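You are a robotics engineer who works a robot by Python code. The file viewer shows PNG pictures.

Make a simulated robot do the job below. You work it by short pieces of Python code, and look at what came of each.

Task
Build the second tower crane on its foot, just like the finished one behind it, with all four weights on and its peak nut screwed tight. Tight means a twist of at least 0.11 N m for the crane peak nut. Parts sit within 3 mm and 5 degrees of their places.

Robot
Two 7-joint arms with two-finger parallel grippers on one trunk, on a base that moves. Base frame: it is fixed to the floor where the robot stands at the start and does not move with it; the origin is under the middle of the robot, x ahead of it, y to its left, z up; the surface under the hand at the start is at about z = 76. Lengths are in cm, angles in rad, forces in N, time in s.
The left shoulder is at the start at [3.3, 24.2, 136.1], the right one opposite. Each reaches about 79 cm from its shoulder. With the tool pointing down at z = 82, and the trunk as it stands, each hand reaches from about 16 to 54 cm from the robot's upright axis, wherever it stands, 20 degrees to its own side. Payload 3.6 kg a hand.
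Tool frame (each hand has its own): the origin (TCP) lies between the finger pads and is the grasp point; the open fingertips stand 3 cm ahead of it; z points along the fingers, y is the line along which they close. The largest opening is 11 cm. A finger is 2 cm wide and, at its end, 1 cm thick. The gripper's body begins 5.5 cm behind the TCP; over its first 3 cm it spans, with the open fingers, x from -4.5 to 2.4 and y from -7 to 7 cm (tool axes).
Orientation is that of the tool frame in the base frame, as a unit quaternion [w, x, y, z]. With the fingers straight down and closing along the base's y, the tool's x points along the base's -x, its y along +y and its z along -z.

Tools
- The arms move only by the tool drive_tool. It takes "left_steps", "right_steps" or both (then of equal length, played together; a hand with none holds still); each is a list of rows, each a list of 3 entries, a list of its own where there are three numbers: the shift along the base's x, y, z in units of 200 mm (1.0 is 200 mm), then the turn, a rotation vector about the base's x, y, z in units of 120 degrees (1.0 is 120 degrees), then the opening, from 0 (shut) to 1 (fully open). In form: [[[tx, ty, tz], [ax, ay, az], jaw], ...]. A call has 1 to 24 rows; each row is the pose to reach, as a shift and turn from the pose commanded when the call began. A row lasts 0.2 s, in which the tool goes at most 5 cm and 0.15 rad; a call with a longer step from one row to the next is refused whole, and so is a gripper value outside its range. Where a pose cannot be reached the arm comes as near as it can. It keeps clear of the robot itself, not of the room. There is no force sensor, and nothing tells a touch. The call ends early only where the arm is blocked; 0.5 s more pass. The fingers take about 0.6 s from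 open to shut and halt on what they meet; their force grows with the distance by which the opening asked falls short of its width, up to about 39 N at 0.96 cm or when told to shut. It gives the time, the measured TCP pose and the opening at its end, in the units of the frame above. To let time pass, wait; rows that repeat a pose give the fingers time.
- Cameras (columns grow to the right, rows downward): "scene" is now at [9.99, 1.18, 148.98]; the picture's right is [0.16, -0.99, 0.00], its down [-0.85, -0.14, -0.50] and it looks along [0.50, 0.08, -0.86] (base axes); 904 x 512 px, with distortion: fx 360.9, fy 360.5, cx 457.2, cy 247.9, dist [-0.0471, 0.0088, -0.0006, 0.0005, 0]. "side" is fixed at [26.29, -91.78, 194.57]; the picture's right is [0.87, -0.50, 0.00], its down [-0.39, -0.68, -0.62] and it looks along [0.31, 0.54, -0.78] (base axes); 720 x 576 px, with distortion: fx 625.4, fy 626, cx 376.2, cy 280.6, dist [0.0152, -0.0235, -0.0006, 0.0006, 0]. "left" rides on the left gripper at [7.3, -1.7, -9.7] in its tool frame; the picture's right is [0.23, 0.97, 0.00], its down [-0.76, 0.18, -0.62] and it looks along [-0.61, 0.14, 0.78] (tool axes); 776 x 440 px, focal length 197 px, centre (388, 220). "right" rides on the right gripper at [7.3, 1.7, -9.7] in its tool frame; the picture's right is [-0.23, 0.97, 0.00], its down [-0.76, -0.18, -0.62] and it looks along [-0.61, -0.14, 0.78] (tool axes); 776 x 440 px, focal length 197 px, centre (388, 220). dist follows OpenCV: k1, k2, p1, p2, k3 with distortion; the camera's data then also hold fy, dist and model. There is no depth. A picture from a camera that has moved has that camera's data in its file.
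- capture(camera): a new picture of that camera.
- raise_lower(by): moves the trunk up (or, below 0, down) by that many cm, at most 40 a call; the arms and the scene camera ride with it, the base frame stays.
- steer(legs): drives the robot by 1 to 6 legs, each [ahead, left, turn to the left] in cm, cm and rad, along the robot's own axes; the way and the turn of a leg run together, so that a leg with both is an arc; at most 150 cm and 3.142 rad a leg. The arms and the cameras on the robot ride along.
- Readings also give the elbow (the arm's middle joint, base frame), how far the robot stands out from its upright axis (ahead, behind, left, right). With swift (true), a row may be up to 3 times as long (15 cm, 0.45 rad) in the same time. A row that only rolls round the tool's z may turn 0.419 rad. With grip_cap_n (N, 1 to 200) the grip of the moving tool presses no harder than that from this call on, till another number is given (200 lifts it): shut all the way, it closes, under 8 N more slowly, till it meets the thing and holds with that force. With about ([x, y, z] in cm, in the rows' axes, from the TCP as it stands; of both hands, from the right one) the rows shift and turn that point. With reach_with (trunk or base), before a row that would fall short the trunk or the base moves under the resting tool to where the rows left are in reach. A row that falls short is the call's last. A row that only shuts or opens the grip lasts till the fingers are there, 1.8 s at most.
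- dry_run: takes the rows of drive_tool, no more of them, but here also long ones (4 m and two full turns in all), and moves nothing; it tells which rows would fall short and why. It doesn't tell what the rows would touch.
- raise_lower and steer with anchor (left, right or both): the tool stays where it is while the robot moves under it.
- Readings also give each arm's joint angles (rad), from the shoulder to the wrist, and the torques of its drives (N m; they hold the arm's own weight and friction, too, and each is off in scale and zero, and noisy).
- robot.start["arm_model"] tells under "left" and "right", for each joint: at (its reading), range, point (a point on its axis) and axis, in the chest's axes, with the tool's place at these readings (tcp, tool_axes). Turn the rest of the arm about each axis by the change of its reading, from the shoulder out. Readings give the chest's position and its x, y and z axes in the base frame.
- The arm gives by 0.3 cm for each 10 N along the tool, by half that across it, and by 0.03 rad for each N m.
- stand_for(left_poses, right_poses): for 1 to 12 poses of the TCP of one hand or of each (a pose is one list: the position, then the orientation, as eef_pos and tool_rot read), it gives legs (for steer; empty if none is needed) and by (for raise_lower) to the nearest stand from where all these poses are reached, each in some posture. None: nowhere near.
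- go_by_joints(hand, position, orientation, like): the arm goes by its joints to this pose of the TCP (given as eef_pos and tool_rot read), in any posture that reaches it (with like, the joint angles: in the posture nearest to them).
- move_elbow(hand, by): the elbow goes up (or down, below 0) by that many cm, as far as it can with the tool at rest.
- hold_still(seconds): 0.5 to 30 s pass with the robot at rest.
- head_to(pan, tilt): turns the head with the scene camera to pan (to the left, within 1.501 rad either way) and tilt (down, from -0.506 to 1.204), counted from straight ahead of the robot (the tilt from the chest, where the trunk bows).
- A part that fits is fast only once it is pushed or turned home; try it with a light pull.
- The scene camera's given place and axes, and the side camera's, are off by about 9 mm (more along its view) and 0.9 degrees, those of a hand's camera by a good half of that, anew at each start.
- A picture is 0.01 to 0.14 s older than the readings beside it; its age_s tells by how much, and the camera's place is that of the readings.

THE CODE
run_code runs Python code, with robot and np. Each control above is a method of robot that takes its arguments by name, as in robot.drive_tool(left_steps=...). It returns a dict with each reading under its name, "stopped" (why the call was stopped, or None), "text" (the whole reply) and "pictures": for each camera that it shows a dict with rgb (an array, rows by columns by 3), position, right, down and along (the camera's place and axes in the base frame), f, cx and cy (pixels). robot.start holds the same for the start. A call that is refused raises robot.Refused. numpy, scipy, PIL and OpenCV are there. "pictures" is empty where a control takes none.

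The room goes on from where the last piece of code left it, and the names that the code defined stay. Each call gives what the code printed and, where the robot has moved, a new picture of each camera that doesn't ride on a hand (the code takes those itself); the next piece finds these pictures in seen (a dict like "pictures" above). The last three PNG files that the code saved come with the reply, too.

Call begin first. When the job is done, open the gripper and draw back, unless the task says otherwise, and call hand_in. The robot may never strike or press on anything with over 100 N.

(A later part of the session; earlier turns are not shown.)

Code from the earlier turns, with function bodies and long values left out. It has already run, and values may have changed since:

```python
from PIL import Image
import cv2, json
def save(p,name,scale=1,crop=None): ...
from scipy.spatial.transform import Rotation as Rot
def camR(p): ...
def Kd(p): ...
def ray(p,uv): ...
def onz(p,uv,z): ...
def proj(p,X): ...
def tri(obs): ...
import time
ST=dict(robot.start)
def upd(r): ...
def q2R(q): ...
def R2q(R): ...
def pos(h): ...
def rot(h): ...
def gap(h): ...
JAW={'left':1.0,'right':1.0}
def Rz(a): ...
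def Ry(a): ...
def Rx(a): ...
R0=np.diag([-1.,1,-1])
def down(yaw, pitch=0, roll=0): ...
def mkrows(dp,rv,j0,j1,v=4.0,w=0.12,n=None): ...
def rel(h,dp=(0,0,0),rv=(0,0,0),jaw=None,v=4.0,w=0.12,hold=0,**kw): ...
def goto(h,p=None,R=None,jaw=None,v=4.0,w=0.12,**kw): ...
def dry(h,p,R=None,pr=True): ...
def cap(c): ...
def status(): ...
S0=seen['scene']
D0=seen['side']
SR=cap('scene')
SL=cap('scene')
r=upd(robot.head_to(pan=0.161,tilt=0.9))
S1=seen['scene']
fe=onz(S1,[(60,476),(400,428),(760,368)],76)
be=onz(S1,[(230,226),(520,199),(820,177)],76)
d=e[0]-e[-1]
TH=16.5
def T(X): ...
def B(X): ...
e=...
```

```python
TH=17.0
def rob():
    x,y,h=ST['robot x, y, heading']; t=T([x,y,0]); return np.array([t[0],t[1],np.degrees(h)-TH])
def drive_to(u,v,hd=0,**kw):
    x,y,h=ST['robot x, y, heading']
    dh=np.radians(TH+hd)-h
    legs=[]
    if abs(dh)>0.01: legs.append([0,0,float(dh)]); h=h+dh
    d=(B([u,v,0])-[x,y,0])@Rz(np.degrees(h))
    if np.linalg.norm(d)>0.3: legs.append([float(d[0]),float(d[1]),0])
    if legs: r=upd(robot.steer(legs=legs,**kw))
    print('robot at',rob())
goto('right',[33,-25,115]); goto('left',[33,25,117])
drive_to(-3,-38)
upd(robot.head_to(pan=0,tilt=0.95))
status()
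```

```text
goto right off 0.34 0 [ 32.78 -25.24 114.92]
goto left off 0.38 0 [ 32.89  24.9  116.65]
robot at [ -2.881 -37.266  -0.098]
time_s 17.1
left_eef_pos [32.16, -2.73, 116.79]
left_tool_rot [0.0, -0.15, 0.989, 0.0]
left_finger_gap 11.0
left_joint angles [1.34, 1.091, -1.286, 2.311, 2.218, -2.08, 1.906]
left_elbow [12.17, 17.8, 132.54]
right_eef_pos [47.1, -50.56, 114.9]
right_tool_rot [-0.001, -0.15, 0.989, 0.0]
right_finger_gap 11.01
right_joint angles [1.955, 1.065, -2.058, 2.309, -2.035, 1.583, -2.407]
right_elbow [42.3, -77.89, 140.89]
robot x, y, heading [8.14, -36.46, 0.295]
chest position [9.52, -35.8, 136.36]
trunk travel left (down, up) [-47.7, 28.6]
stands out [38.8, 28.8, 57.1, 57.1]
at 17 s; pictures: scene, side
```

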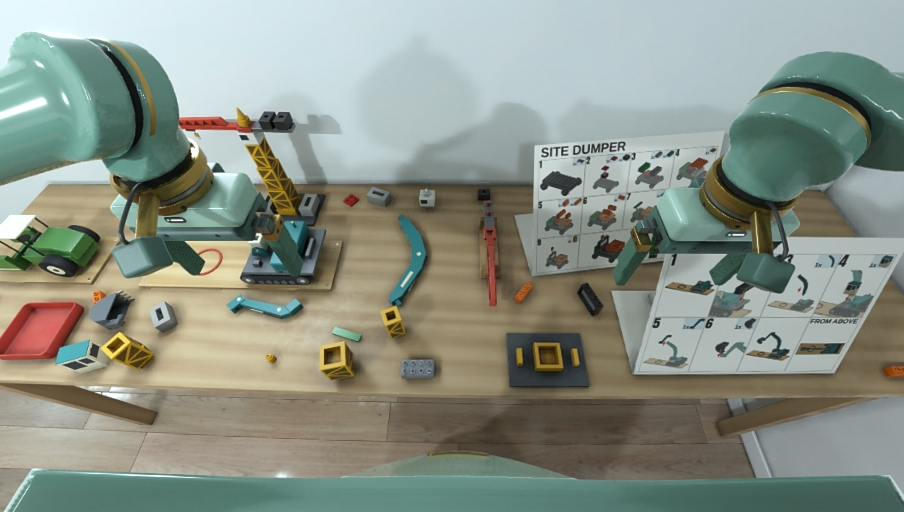

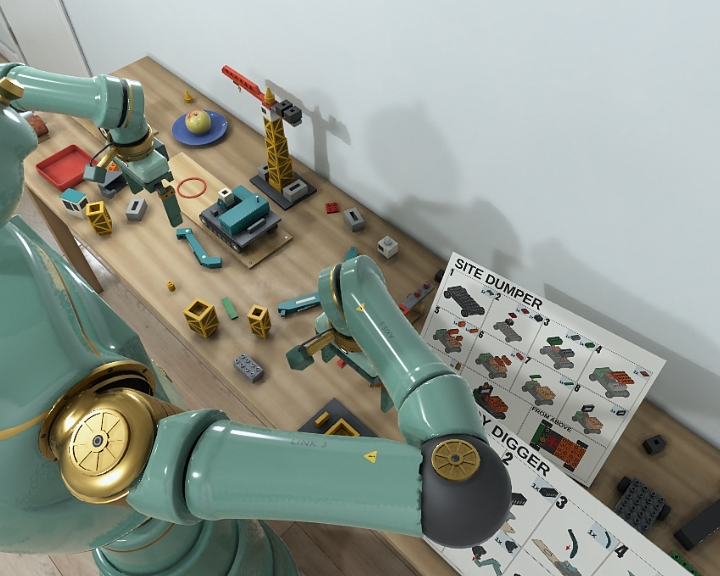

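```python
RT=Rz(TH)
def pos(h): return T(ST[h+'_eef_pos'])
def rot(h): return RT.T@q2R(ST[h+'_tool_rot'])
def mkrows(dp,rv,j0,j1,v=4.0,w=0.12,n=None):
    dp=B(dp); rv=B(rv)
    if n is None: n=max(1,int(np.ceil(max(np.linalg.norm(dp)/v,np.linalg.norm(rv)/w))))
    return [[list(map(float,dp*(i+1)/n/20)),list(map(float,rv*(i+1)/n/np.radians(120))),float(j1)] for i in range(n)]
def toT(p):
    p=dict(p)
    for k in('position','right','down','along'): p[k]=T(p[k])
    return p
HE={'left':np.zeros(6),'right':np.zeros(6)}
def applyHE(p,he):
    q=dict(p); R=np.array([p['right0'],p['down0'],p['along0']])
    q['position']=p['position0']+he[:3]@R
    R2=Rot.from_rotvec(he[3:]).as_matrix().T@R
    q['right'],q['down'],q['along']=R2
    return q
def cap(c):
    p=toT(robot.capture(camera=c)['pictures'][c])
    if c in('left','right'):
        p['tp']=pos(c); p['tR']=rot(c); p['hand']=c
        for k in('position','right','down','along'): p[k+'0']=p[k]
        p=applyHE(p,HE[c])
    return p
def status():
    print('t',ST['time_s'],'robot',rob(),'chest',T(ST['chest position']),'travel',ST['trunk travel left (down, up)'])
    for h in('left','right'):
        print(h,pos(h),'z',rot(h)[:,2],'y',rot(h)[:,1],'gap',gap(h),'elbow',T(ST[h+'_elbow']),'q',ST[h+'_joint angles'])
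def mosaic(ps,name,cols=2,scale=1,crop=None):
    ims=[]
    for i,p in enumerate(ps):
        im=Image.fromarray(p['rgb'] if isinstance(p,dict) else p)
        if crop is not None: im=im.crop(crop[i] if isinstance(crop,list) else crop)
        ims.append(im.resize((int(im.width*scale),int(im.height*scale)),Image.LANCZOS))
    w=max(i.width for i in ims);h=max(i.height for i in ims)
    M=Image.new('RGB',(w*cols,h*int(np.ceil(len(ims)/cols))))
    for i,im in enumerate(ims): M.paste(im,(i%cols*w,i//cols*h))
    M.save(name)
CR=[]
for p,y,pi,ro in [((33,-48,108),0,0,0),((36,-50,98),0,0,0),((38,-50,93),25,0,0),((36,-46,95),50,0,0),((34,-48,96),-20,0,0),((32,-48,97),0,-15,0),((40,-48,97),0,15,0),((38,-44,97),0,0,15)]:
    goto('right',p,down(y,pi,ro)); CR.append(cap('right'))
status()
mosaic(CR[:4],'a.png');mosaic(CR[4:],'b.png')
```

```text
goto right off 0.53 0.002 [ 36.273 -50.011  98.45 ]
goto right off 0.32 0.008 [ 37.844 -49.968  92.72 ]
t 28.8 robot [ -2.876 -37.247  -0.098] chest [ -1.462 -36.968 136.17 ] travel [-47.7, 28.6]
left [ 30.097 -11.931 116.73 ] z [-0.    -0.002 -1.   ] y [-0.004  1.    -0.002] gap 11.0 elbow [ 16.878  13.683 132.6  ] q [1.346, 1.091, -1.286, 2.313, 2.225, -2.084, 1.909]
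right [ 38.078 -44.006  96.84 ] z [ 0.002  0.264 -0.964] y [0.005 0.964 0.264] gap 11.01 elbow [ 28.634 -73.357 128.04 ] q [1.347, 0.487, -1.911, 1.679, -2.065, 1.044, -2.161]
at 29 s; pictures: scene, side, a.png, b.png
```

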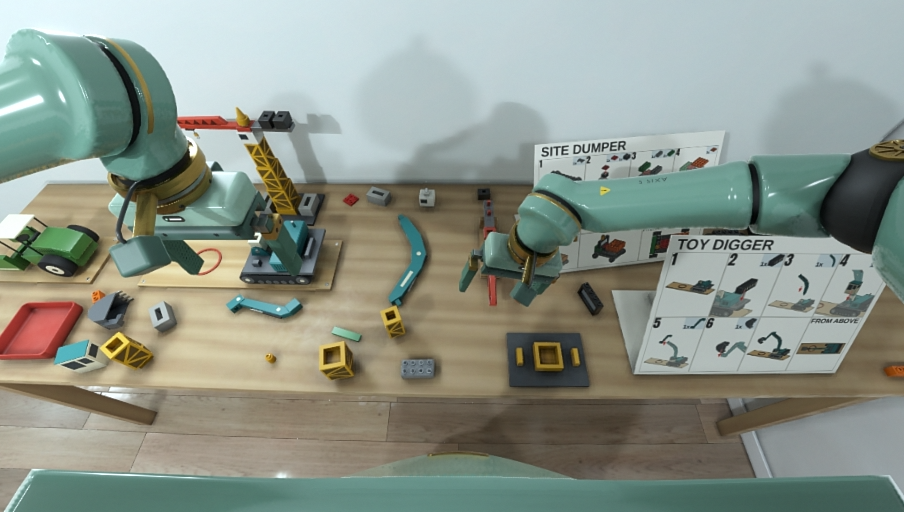

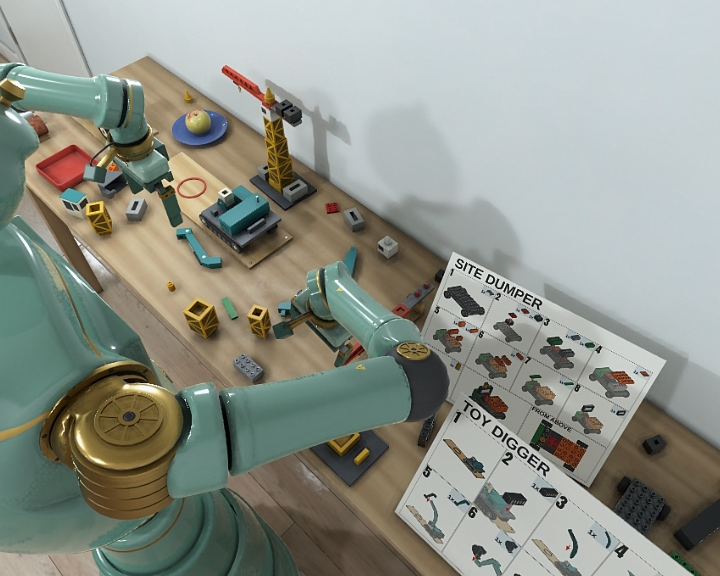

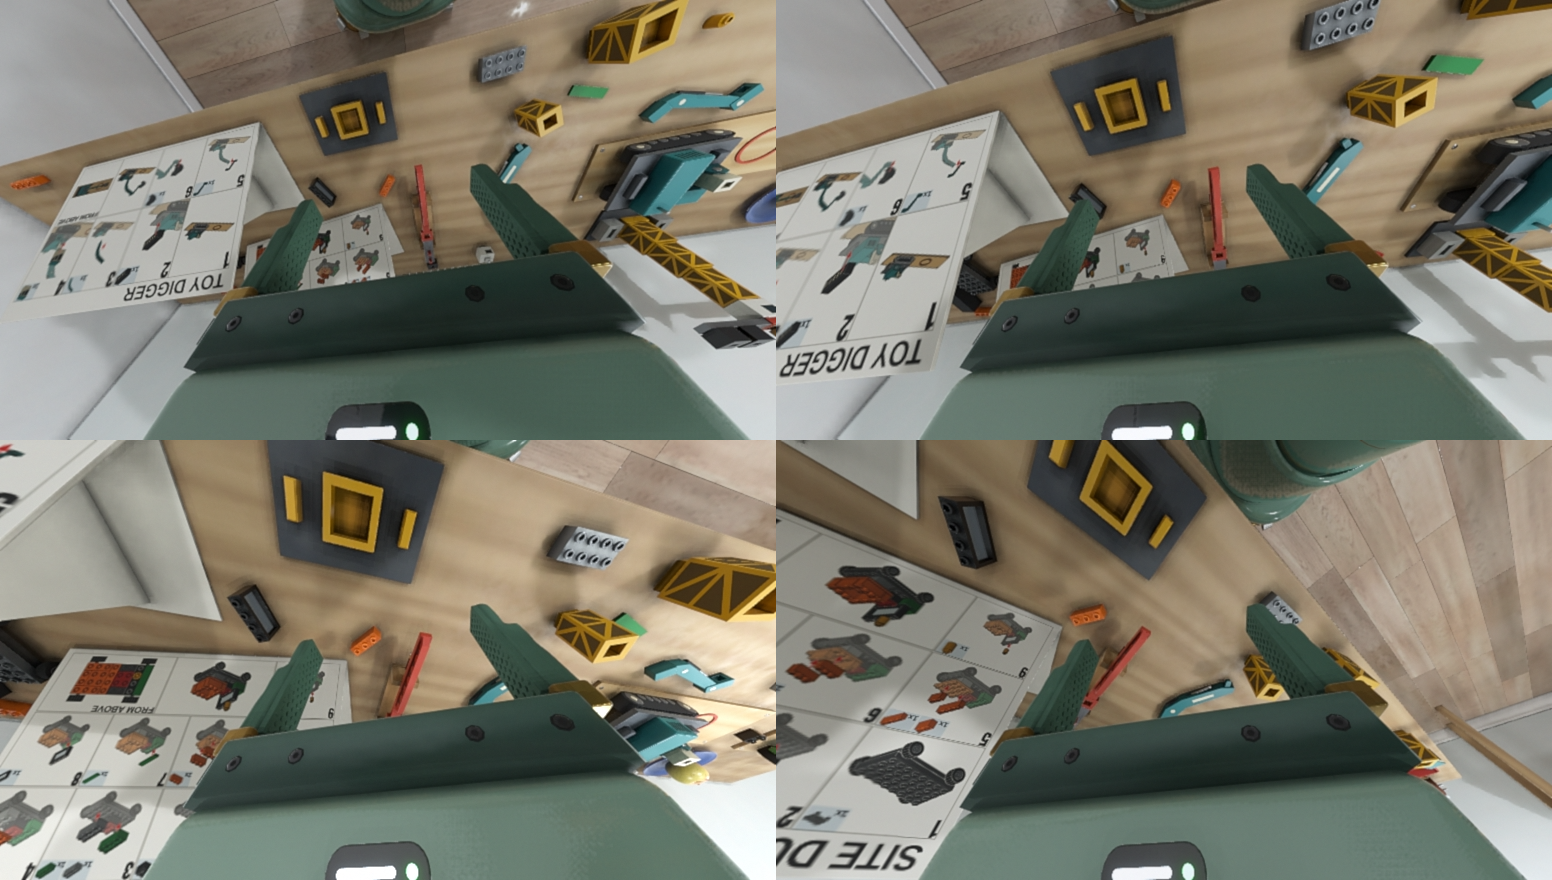

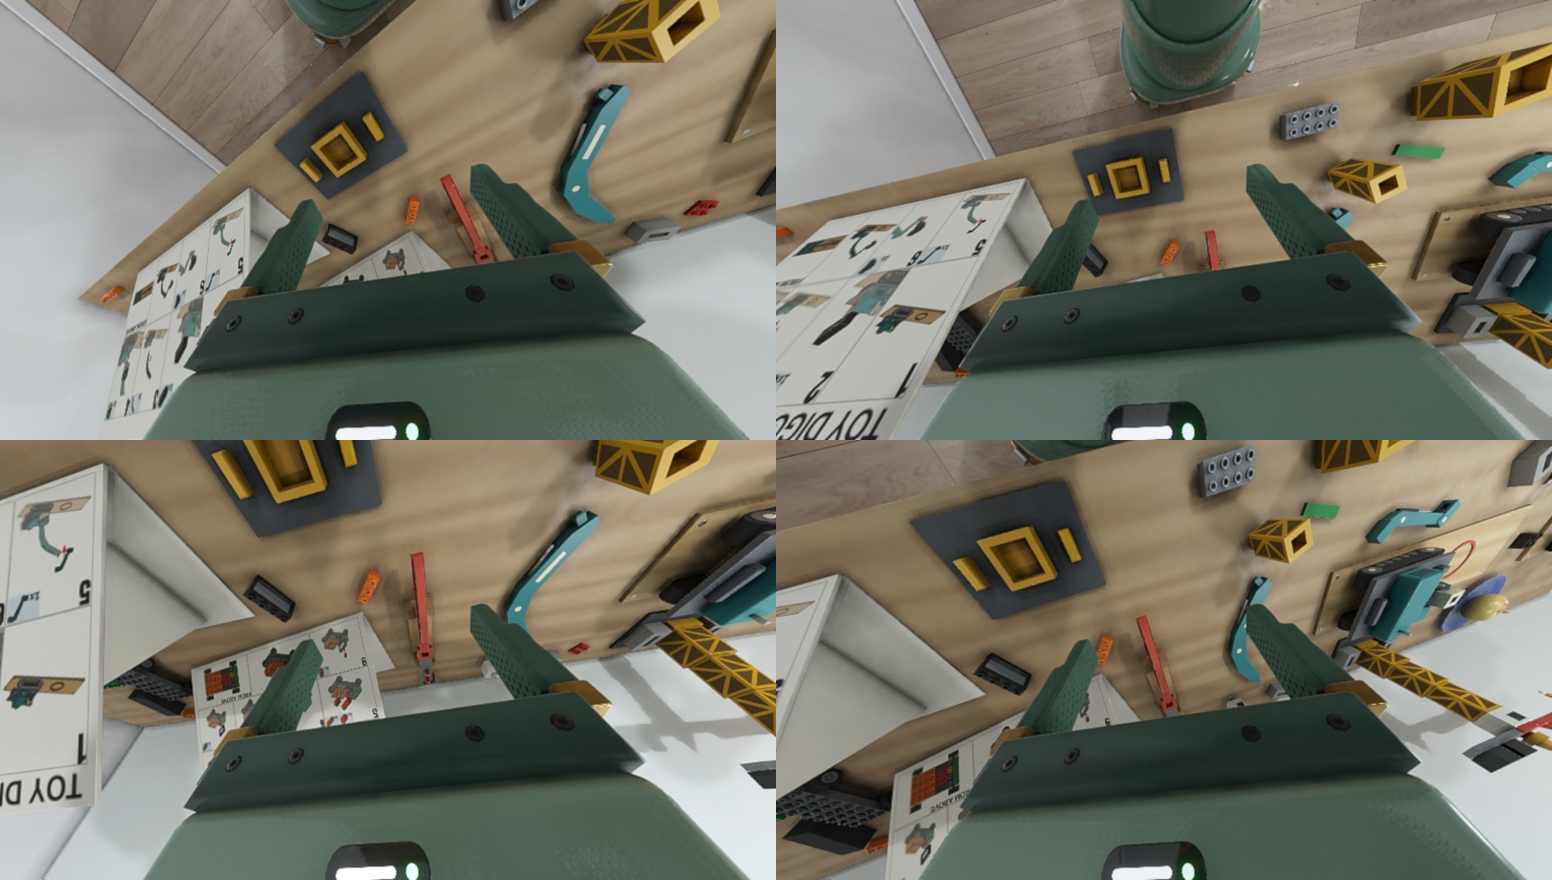

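```python
def fine(h,p,R=None,tol=0.06,n=3,**kw):
    r=goto(h,p,R,**kw)
    for i in range(n):
        e=np.linalg.norm(np.array(p)-pos(h)); ea=0 if R is None else np.linalg.norm(Rot.from_matrix(R@rot(h).T).as_rotvec())
        if e<tol and ea<0.004: break
        if e>1.5: break
        r=goto(h,p,R)
    return r
for p,y,pi,ro in [((33,-52,90),0,0,0),((33,-53,86),0,0,0),((31,-53,88),30,0,0),((32,-52,90),60,0,0),((32,-52,90),90,0,0),((30,-50,92),45,-20,0),((30,-50,90),0,20,0),((32,-46,92),0,0,-20),((33,-48,92),-35,0,0)]:
    goto('right',p,down(y,pi,ro)); CR.append(cap('right'))
goto('right',(33,-48,98),down(0))
status()
mosaic(CR[8:12],'a.png');mosaic(CR[12:],'b.png')
```

```text
goto right off 0.25 0.166 [ 31.832 -51.884  90.14 ]
goto right off 0.09 0.051 [ 30.019 -49.981  90.09 ]
t 43.6 robot [ -2.876 -37.247  -0.098] chest [ -1.394 -37.051 136.37 ] travel [-47.7, 28.6]
left [ 30.122 -12.158 116.84 ] z [ 0.  0. -1.] y [-0.004  1.     0.   ] gap 11.0 elbow [ 16.751  13.44  132.51 ] q [1.342, 1.091, -1.286, 2.311, 2.22, -2.082, 1.908]
right [ 32.988 -48.034  97.98 ] z [ 0.003 -0.005 -1.   ] y [-0.     1.    -0.005] gap 11.01 elbow [ 30.478 -71.463 133.66 ] q [1.578, 0.41, -2.203, 1.895, -2.154, 1.15, -1.874]
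at 44 s; pictures: scene, side, a.png, b.png
```

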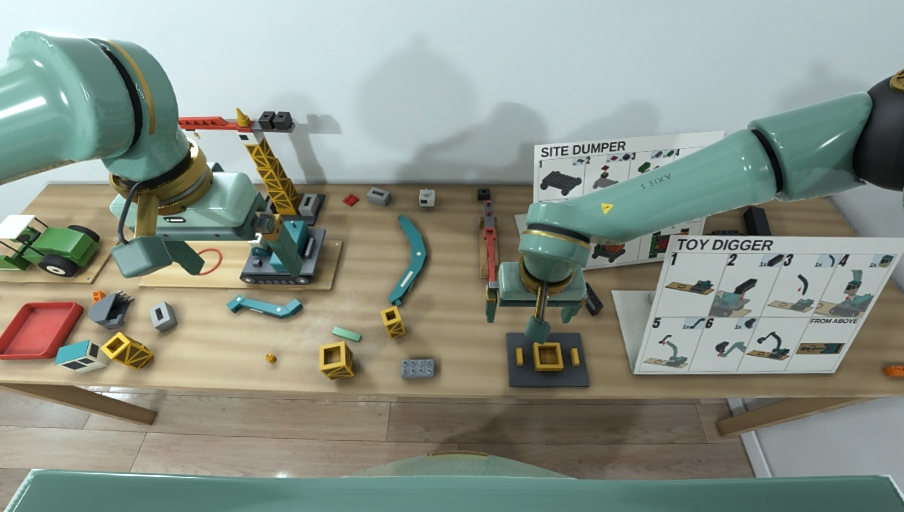

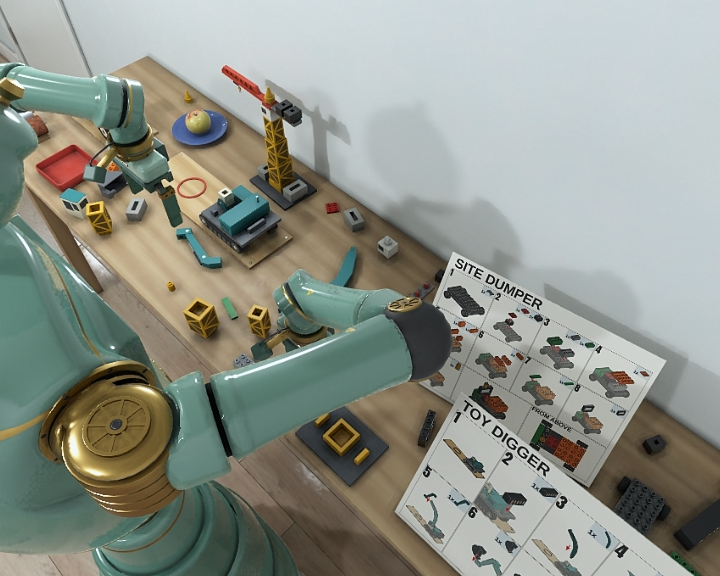

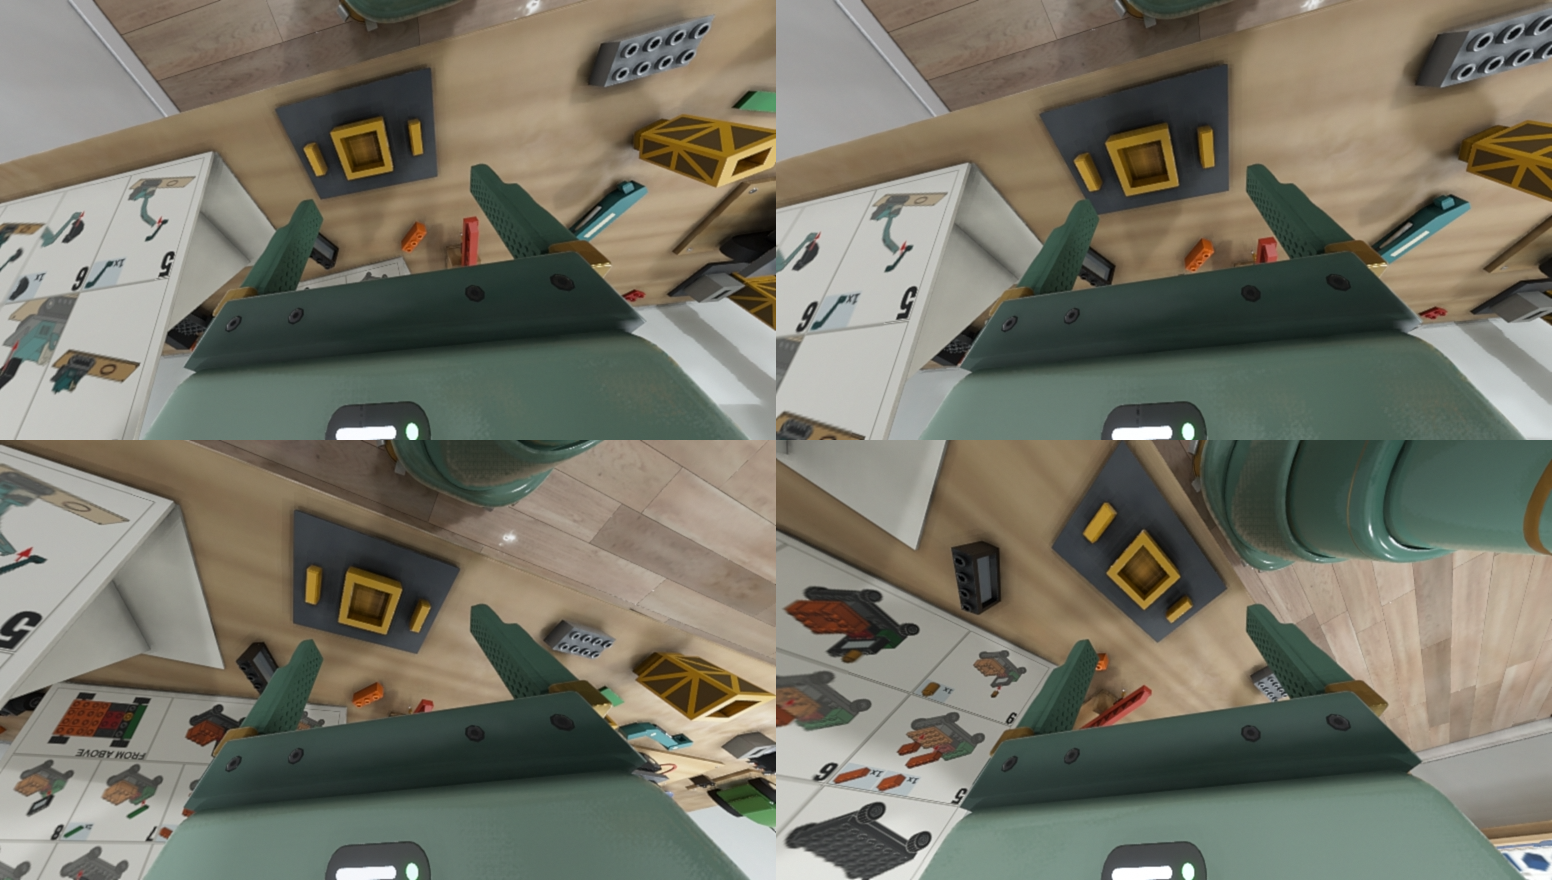

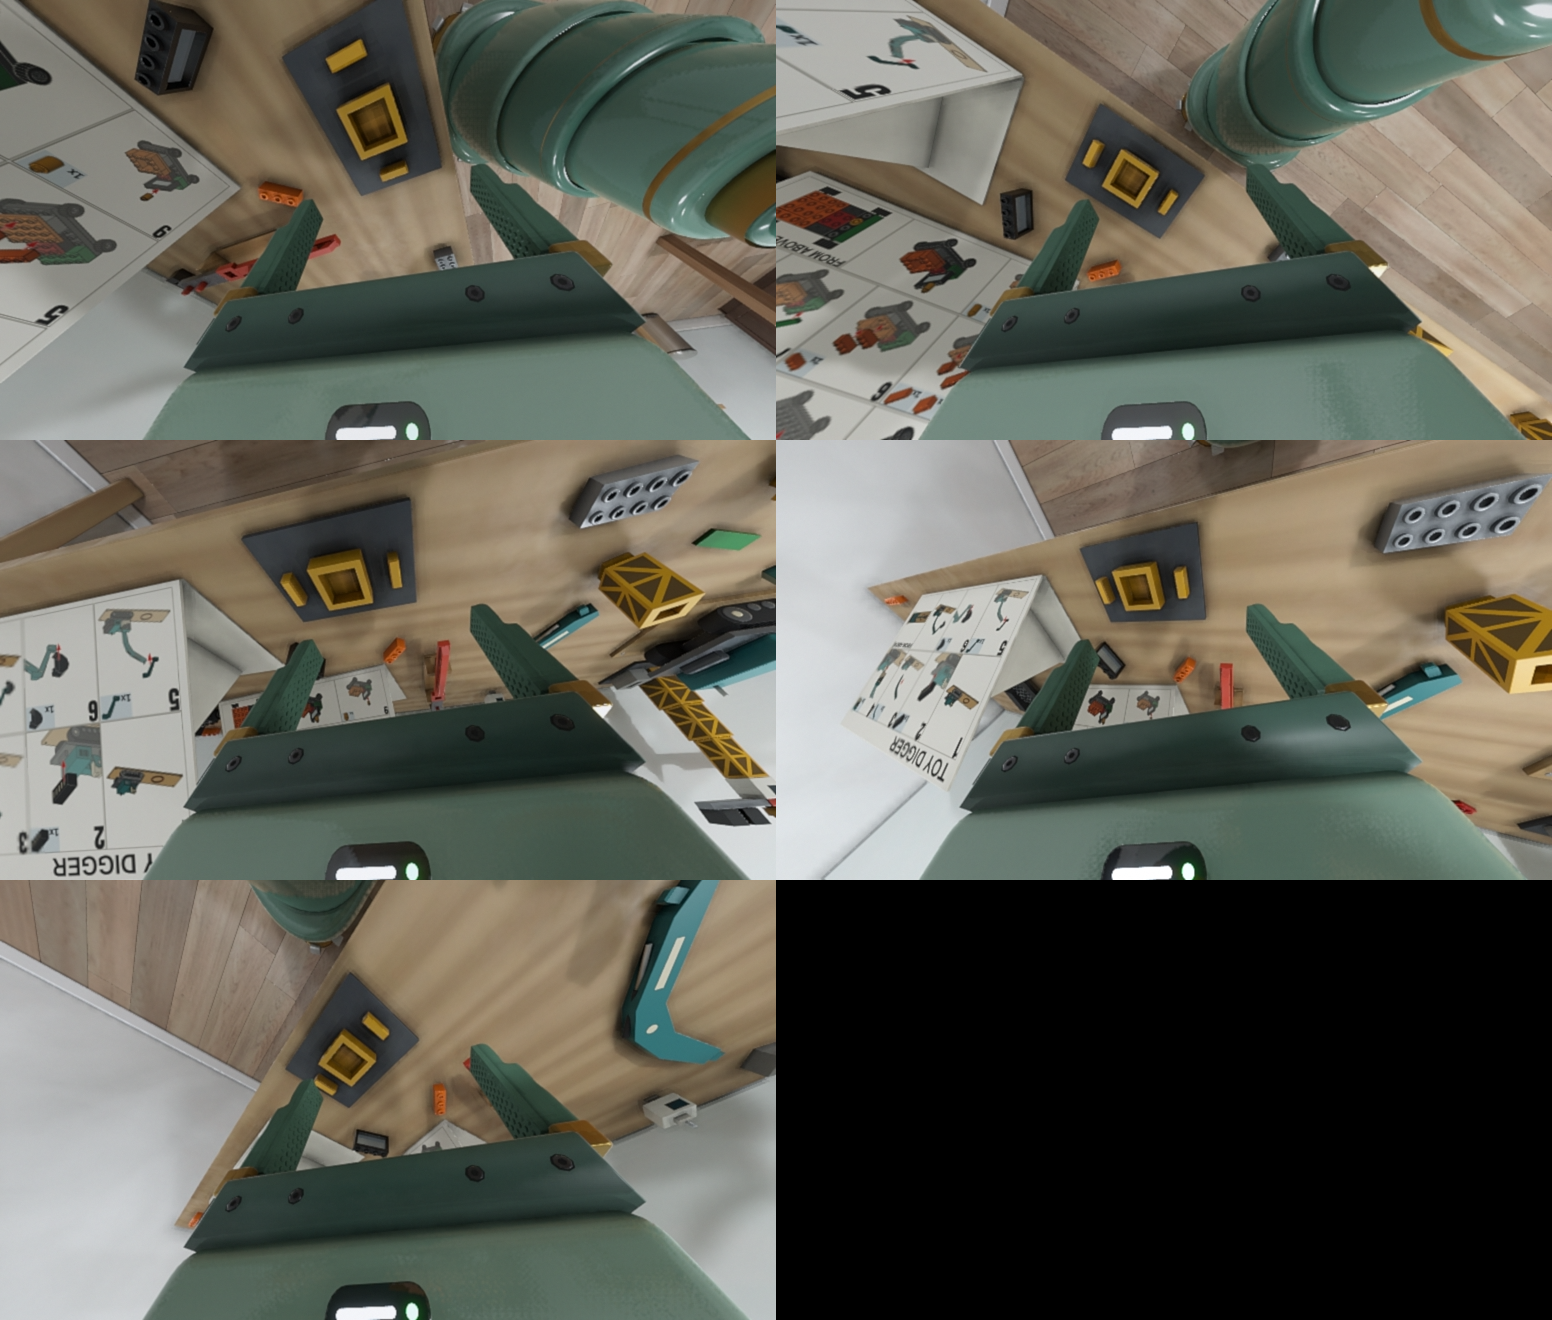

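```python
from scipy.optimize import least_squares
def gmask(hand):
    m=np.full((440,776),255,np.uint8)
    poly=np.array([(135,440),(178,368),(212,290),(240,268),(258,230),(300,192),(328,205),(322,240),(302,277),(505,249),(465,190),(465,158),(495,158),(530,182),(565,235),(590,238),(618,265),(652,325),(690,365),(760,440)])
    if hand=='left': poly[:,0]=776-poly[:,0]
    cv2.fillPoly(m,[poly.astype(np.int32)],0)
    return cv2.erode(m,np.ones((15,15),np.uint8))
def feats(p,hand):
    g=cv2.cvtColor(p['rgb'],cv2.COLOR_RGB2GRAY); g=cv2.resize(g,None,fx=2,fy=2,interpolation=cv2.INTER_CUBIC)
    m=cv2.resize(gmask(hand),None,fx=2,fy=2,interpolation=cv2.INTER_NEAREST)
    k,d=cv2.SIFT_create(4000,contrastThreshold=0.02,enable_precise_upscale=True).detectAndCompute(g,m)
    uv=(np.array([x.pt for x in k])+0.5)/2-0.5
    return uv,d,np.array([x.size/2 for x in k])
def pairres(pa,pb,ua,ub):
    va=ray(pa,ua);vb=ray(pb,ub);t=pb['position']-pa['position']
    n=np.cross(t,va); n2=np.cross(t,vb)
    e=np.einsum('ij,ij->i',n,vb)
    return e/np.sqrt((n**2).sum(1)+(n2**2).sum(1))*pa['f']
def matchall(C,hand):
    F=[feats(p,hand) for p in C]; M=[]
    bf=cv2.BFMatcher()
    for i in range(len(C)):
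        for j in range(i):
            ms=[m for m,n in bf.knnMatch(F[i][1],F[j][1],k=2) if m.distance<0.7*n.distance]
            if len(ms)<5: continue
            a=np.array([m.queryIdx for m in ms]);b=np.array([m.trainIdx for m in ms])
            ua,ub=F[i][0][a],F[j][0][b]
            ok=(np.abs(pairres(C[i],C[j],ua,ub))<6)&(F[i][2][a]<8)&(F[j][2][b]<8)
            if ok.sum()>=4: M.append((i,j,ua[ok],ub[ok]))
    return M
def calib(C,M,withpp=True):
    def f(x):
        Q=[applyHE(p,x[:6]) for p in C]
        if withpp:
            for q in Q: q['cx']=388+x[6];q['cy']=220+x[7];q['f']=196.7+x[8]
        return np.concatenate([pairres(Q[i],Q[j],a,b) for i,j,a,b in M])
    s=least_squares(f,np.zeros(9 if withpp else 6),loss='cauchy',f_scale=0.3,x_scale=([.1]*3+[.003]*3+[.5]*3)[:9 if withpp else 6])
    r=s.fun; cov=np.linalg.inv(s.jac.T@s.jac)*0.3**2
    print(len(r),'med',np.median(abs(f(s.x*0))),'->',np.median(abs(r)),'x',s.x[:3],np.degrees(s.x[3:6]),s.x[6:],'sd',np.sqrt(np.diag(cov)))
    return s.x
MR=matchall(CR,'right'); print(len(MR))
x9=calib(CR,MR); x6=calib(CR,MR,False)
```

```text
121
6022 med 0.6182110787843474 -> 0.4465451902035854 x [-0.33  -0.248  0.332] [-0.132  0.929 -0.332] [-1.373 -1.111 -0.481] sd [0.013 0.022 0.021 0.001 0.001 0.    0.128 0.155 0.17 ]
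6022 med 0.6182110787843474 -> 0.4651162007683073 x [-0.219 -0.11   0.203] [-0.238  1.09  -0.277] [] sd [0.01  0.018 0.015 0.    0.    0.   ]
at 44 s; pictures: none, as the robot has not moved
```

```python
def calib2(C,M,x0,sp=0.05,sr=0.002):
    n=len(C)
    N=[(i,j,np.c_[(a-[388,220])/196.7,np.ones(len(a))],np.c_[(b-[388,220])/196.7,np.ones(len(b))]) for i,j,a,b in M]
    def f(x):
        Q=[applyHE(p,x[:6]+x[6+6*k:12+6*k]) for k,p in enumerate(C)]; Rs=[camR(q) for q in Q]
        out=[]
        for i,j,a,b in N:
            va=a@Rs[i];vb=b@Rs[j];t=Q[j]['position']-Q[i]['position']
            n1=np.cross(t,va);n2=np.cross(t,vb)
            e=(n1*vb).sum(1)/np.sqrt(((n1@Rs[j].T)[:,:2]**2).sum(1)+((n2@Rs[i].T)[:,:2]**2).sum(1))*196.7/0.3
            out.append(np.sign(e)*np.sqrt(np.log1p(e*e))*0.6)
        out.append(x[6:]/np.tile([sp]*3+[sr]*3,n))
        return np.concatenate(out)
    s=least_squares(f,np.r_[x0,np.zeros(6*n)],x_scale=np.tile([.1]*3+[.003]*3,n+1),max_nfev=30)
    e=np.sqrt(np.expm1((s.fun[:-6*n]/0.6)**2))*0.3
    print('med',np.median(e),'HE',s.x[:3],np.degrees(s.x[3:6]),'sd',np.sqrt(np.diag(np.linalg.inv(s.jac.T@s.jac)))[:6])
    d=s.x[6:].reshape(n,6); print(np.c_[d[:,:3],np.degrees(d[:,3:])])
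    return s.x
t=time.time(); xx=calib2(CR,MR,x6); print(time.time()-t)
for i in range(4):
    upd(robot.hold_still(seconds=0.5)); p=cap('right'); print(pos('right'),p['position'],p['along'],p['right'],p['age_s'],ST['right_tool_rot'])
```

```text
med 0.18758953957055793 HE [-0.22  -0.228  0.384] [-0.364  0.895 -0.021] sd [0.033 0.051 0.066 0.001 0.002 0.002]
[[ 0.115 -0.033 -0.019 -0.013 -0.006  0.086]
 [ 0.045  0.003 -0.026  0.018 -0.07  -0.062]
 [-0.036  0.036  0.098 -0.121 -0.029 -0.069]
 [-0.086 -0.043 -0.025  0.079 -0.184  0.268]
 [-0.046  0.043 -0.04  -0.041  0.407 -0.438]
 [ 0.023 -0.072  0.054  0.06   0.051 -0.069]
 [-0.097  0.025  0.007  0.233  0.011  0.05 ]
 [ 0.003  0.008 -0.05  -0.043 -0.102 -0.155]
 [-0.049 -0.094 -0.051  0.11   0.148  0.183]
 [ 0.133  0.12   0.108  0.114 -0.189 -0.219]
 [ 0.019 -0.015 -0.035 -0.093 -0.286  0.452]
 [ 0.036  0.018 -0.004 -0.012  0.048 -0.064]
 [-0.002 -0.038  0.009 -0.    -0.021  0.032]
 [ 0.019 -0.001  0.02  -0.031  0.082  0.08 ]
 [-0.038 -0.015  0.002 -0.138  0.16   0.039]
 [-0.013  0.063 -0.04  -0.082 -0.067 -0.056]
 [-0.026 -0.005 -0.009 -0.04   0.046 -0.057]]
68.06476950645447
[ 32.832 -47.996  98.14 ] [ 25.641 -46.342 107.68 ] [ 0.611 -0.141 -0.779] [0.225 0.974 0.   ] 0.1 [0.002, -0.148, 0.989, -0.001]
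[ 32.832 -47.996  98.13 ] [ 25.644 -46.332 107.67 ] [ 0.611 -0.141 -0.779] [0.225 0.974 0.   ] 0.107 [0.002, -0.148, 0.989, -0.001]
[ 32.822 -47.993  98.13 ] [ 25.644 -46.332 107.67 ] [ 0.611 -0.141 -0.779] [0.225 0.974 0.   ] 0.115 [0.002, -0.148, 0.989, -0.001]
[ 32.822 -47.993  98.13 ] [ 25.644 -46.332 107.67 ] [ 0.611 -0.141 -0.779] [0.225 0.974 0.   ] 0.09 [0.002, -0.148, 0.989, -0.001]
at 46 s; pictures: scene, side
```

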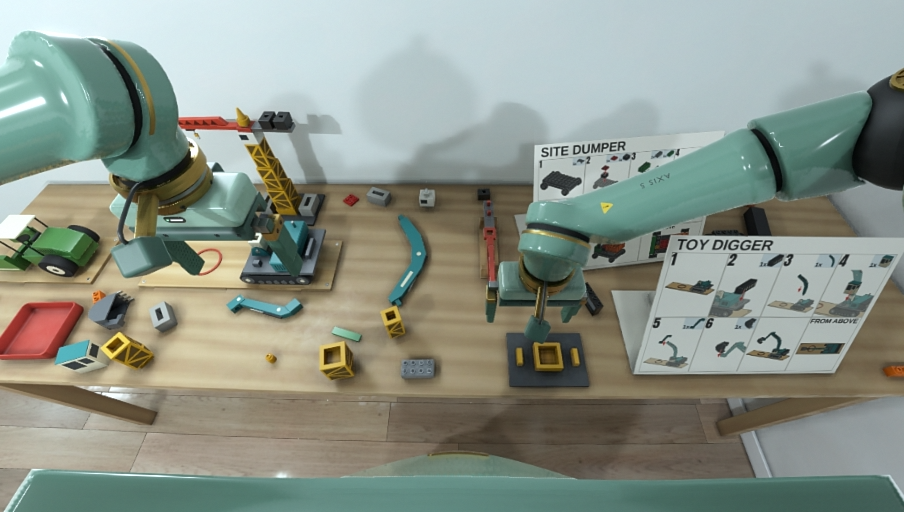

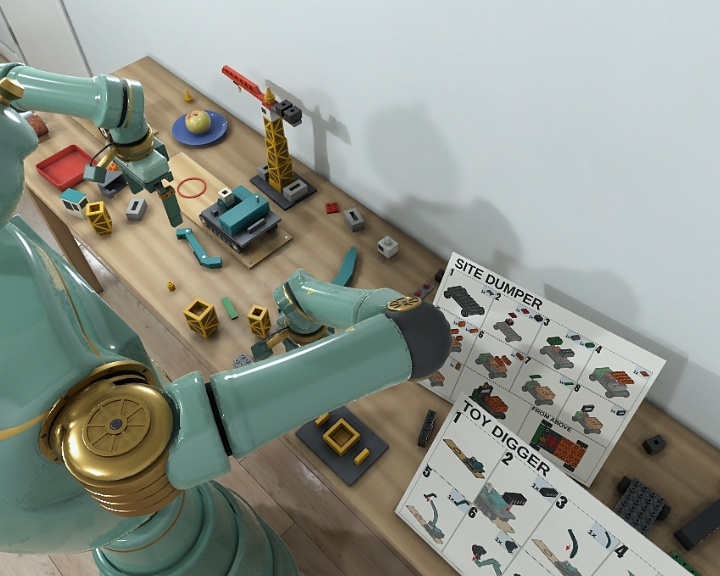

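```python
def settle(t=1.0): return upd(robot.hold_still(seconds=t))
def look(h,p=None,R=None,t=1.2,**kw):
    if p is not None or R is not None: goto(h,p,R,**kw)
    settle(t); return cap(h)
CR=[]
for p,y,pi,ro in [((33,-48,104),0,0,0),((36,-50,96),0,0,0),((33,-52,90),0,0,0),((33,-53,85),0,0,0),((31,-53,87),30,0,0),((32,-52,89),55,0,0),((32,-52,89),75,0,0),((30,-50,92),45,-20,0),((32,-50,92),0,-22,0),((30,-50,89),0,20,0),((32,-46,91),0,0,-22),((35,-49,93),0,0,18),((33,-50,90),-35,0,0),((33,-50,90),-70,0,0),((33,-50,90),-100,0,0)]:
    CR.append(look('right',p,down(y,pi,ro)))
goto('right',(33,-48,98),down(0))
MR=matchall(CR,'right'); print(len(MR))
x9=calib(CR,MR); x6=calib(CR,MR,False)
```

```text
goto right off 0.31 0.004 [ 36.207 -50.158  96.17 ]
goto right off 0.35 0.007 [ 32.754 -51.842  90.19 ]
goto right off 0.17 0.044 [ 30.105 -49.871  89.02 ]
92
3271 med 0.39161487476410606 -> 0.22909384126084972 x [-0.403 -0.268  0.51 ] [-0.158  0.633 -0.061] [-1.741 -1.1   -0.827] sd [0.016 0.019 0.027 0.001 0.001 0.    0.18  0.167 0.203]
3271 med 0.39161487476410606 -> 0.2529582009439519 x [-0.295 -0.206  0.364] [-0.314  0.844  0.025] [] sd [0.014 0.017 0.021 0.    0.    0.   ]
at 87 s; pictures: scene, side
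```

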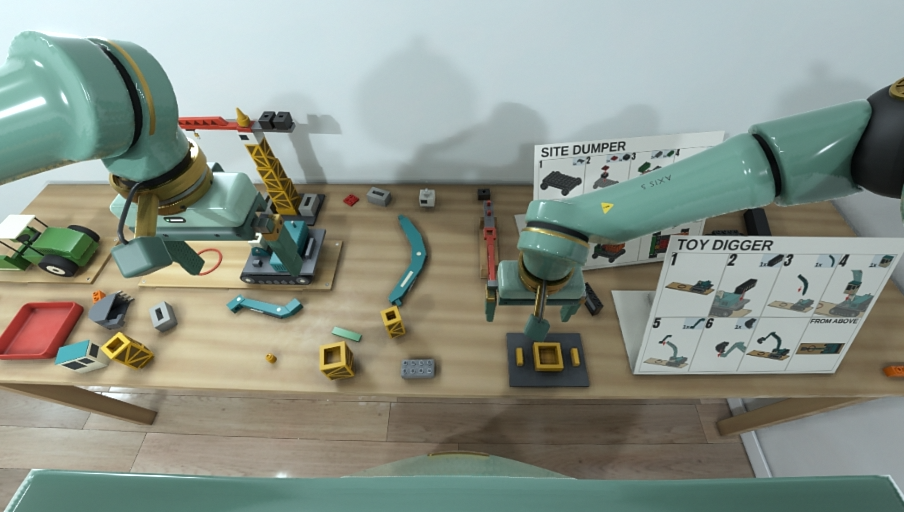

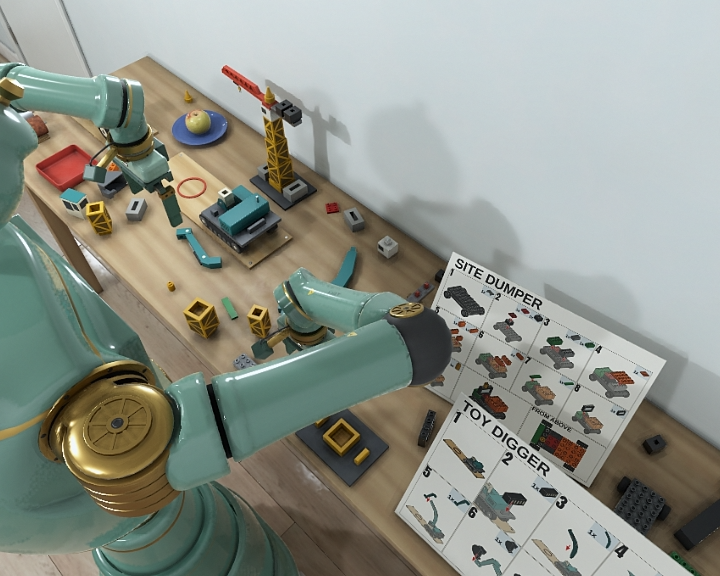

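```python
HE['right']=x6.copy()
CR=[applyHE(p,HE['right']) for p in CR]
def rect(p,X,half,size=500,up=(0,0,1),interp=cv2.INTER_CUBIC):
    # virtual upright camera at the same place, looking at X, half = half width in cm at X
    X=np.array(X,float); a=X-p['position']; d=np.linalg.norm(a); a/=d
    up=np.array(up,float)
    r=np.cross(a,up); r/=np.linalg.norm(r); dn=np.cross(a,r)
    f=size/2/half*d; c=(size-1)/2
    yy,xx=np.mgrid[:size,:size]
    V=((xx-c)/f)[...,None]*r+((yy-c)/f)[...,None]*dn+a
    Xc=V.reshape(-1,3)@camR(p).T
    n=Xc[:,:2]/Xc[:,2:]
    K,k=Kd(p); r2=(n**2).sum(1); s=1+k[0]*r2+k[1]*r2**2
    x=n[:,0]*s+2*k[2]*n[:,0]*n[:,1]+k[3]*(r2+2*n[:,0]**2); y=n[:,1]*s+k[2]*(r2+2*n[:,1]**2)+2*k[3]*n[:,0]*n[:,1]
    mx=(K[0,0]*x+K[0,2]).reshape(size,size).astype(np.float32); my=(K[1,1]*y+K[1,2]).reshape(size,size).astype(np.float32)
    return dict(rgb=cv2.remap(p['rgb'],mx,my,interp),position=p['position'],right=r,down=dn,along=a,f=f,cx=c,cy=c)
V=[rect(CR[i],(32.5,-54,78),8,size=760) for i in (3,6,9,10)]
mosaic(V,'a.png')
```

```text
at 87 s; pictures: a.png
```

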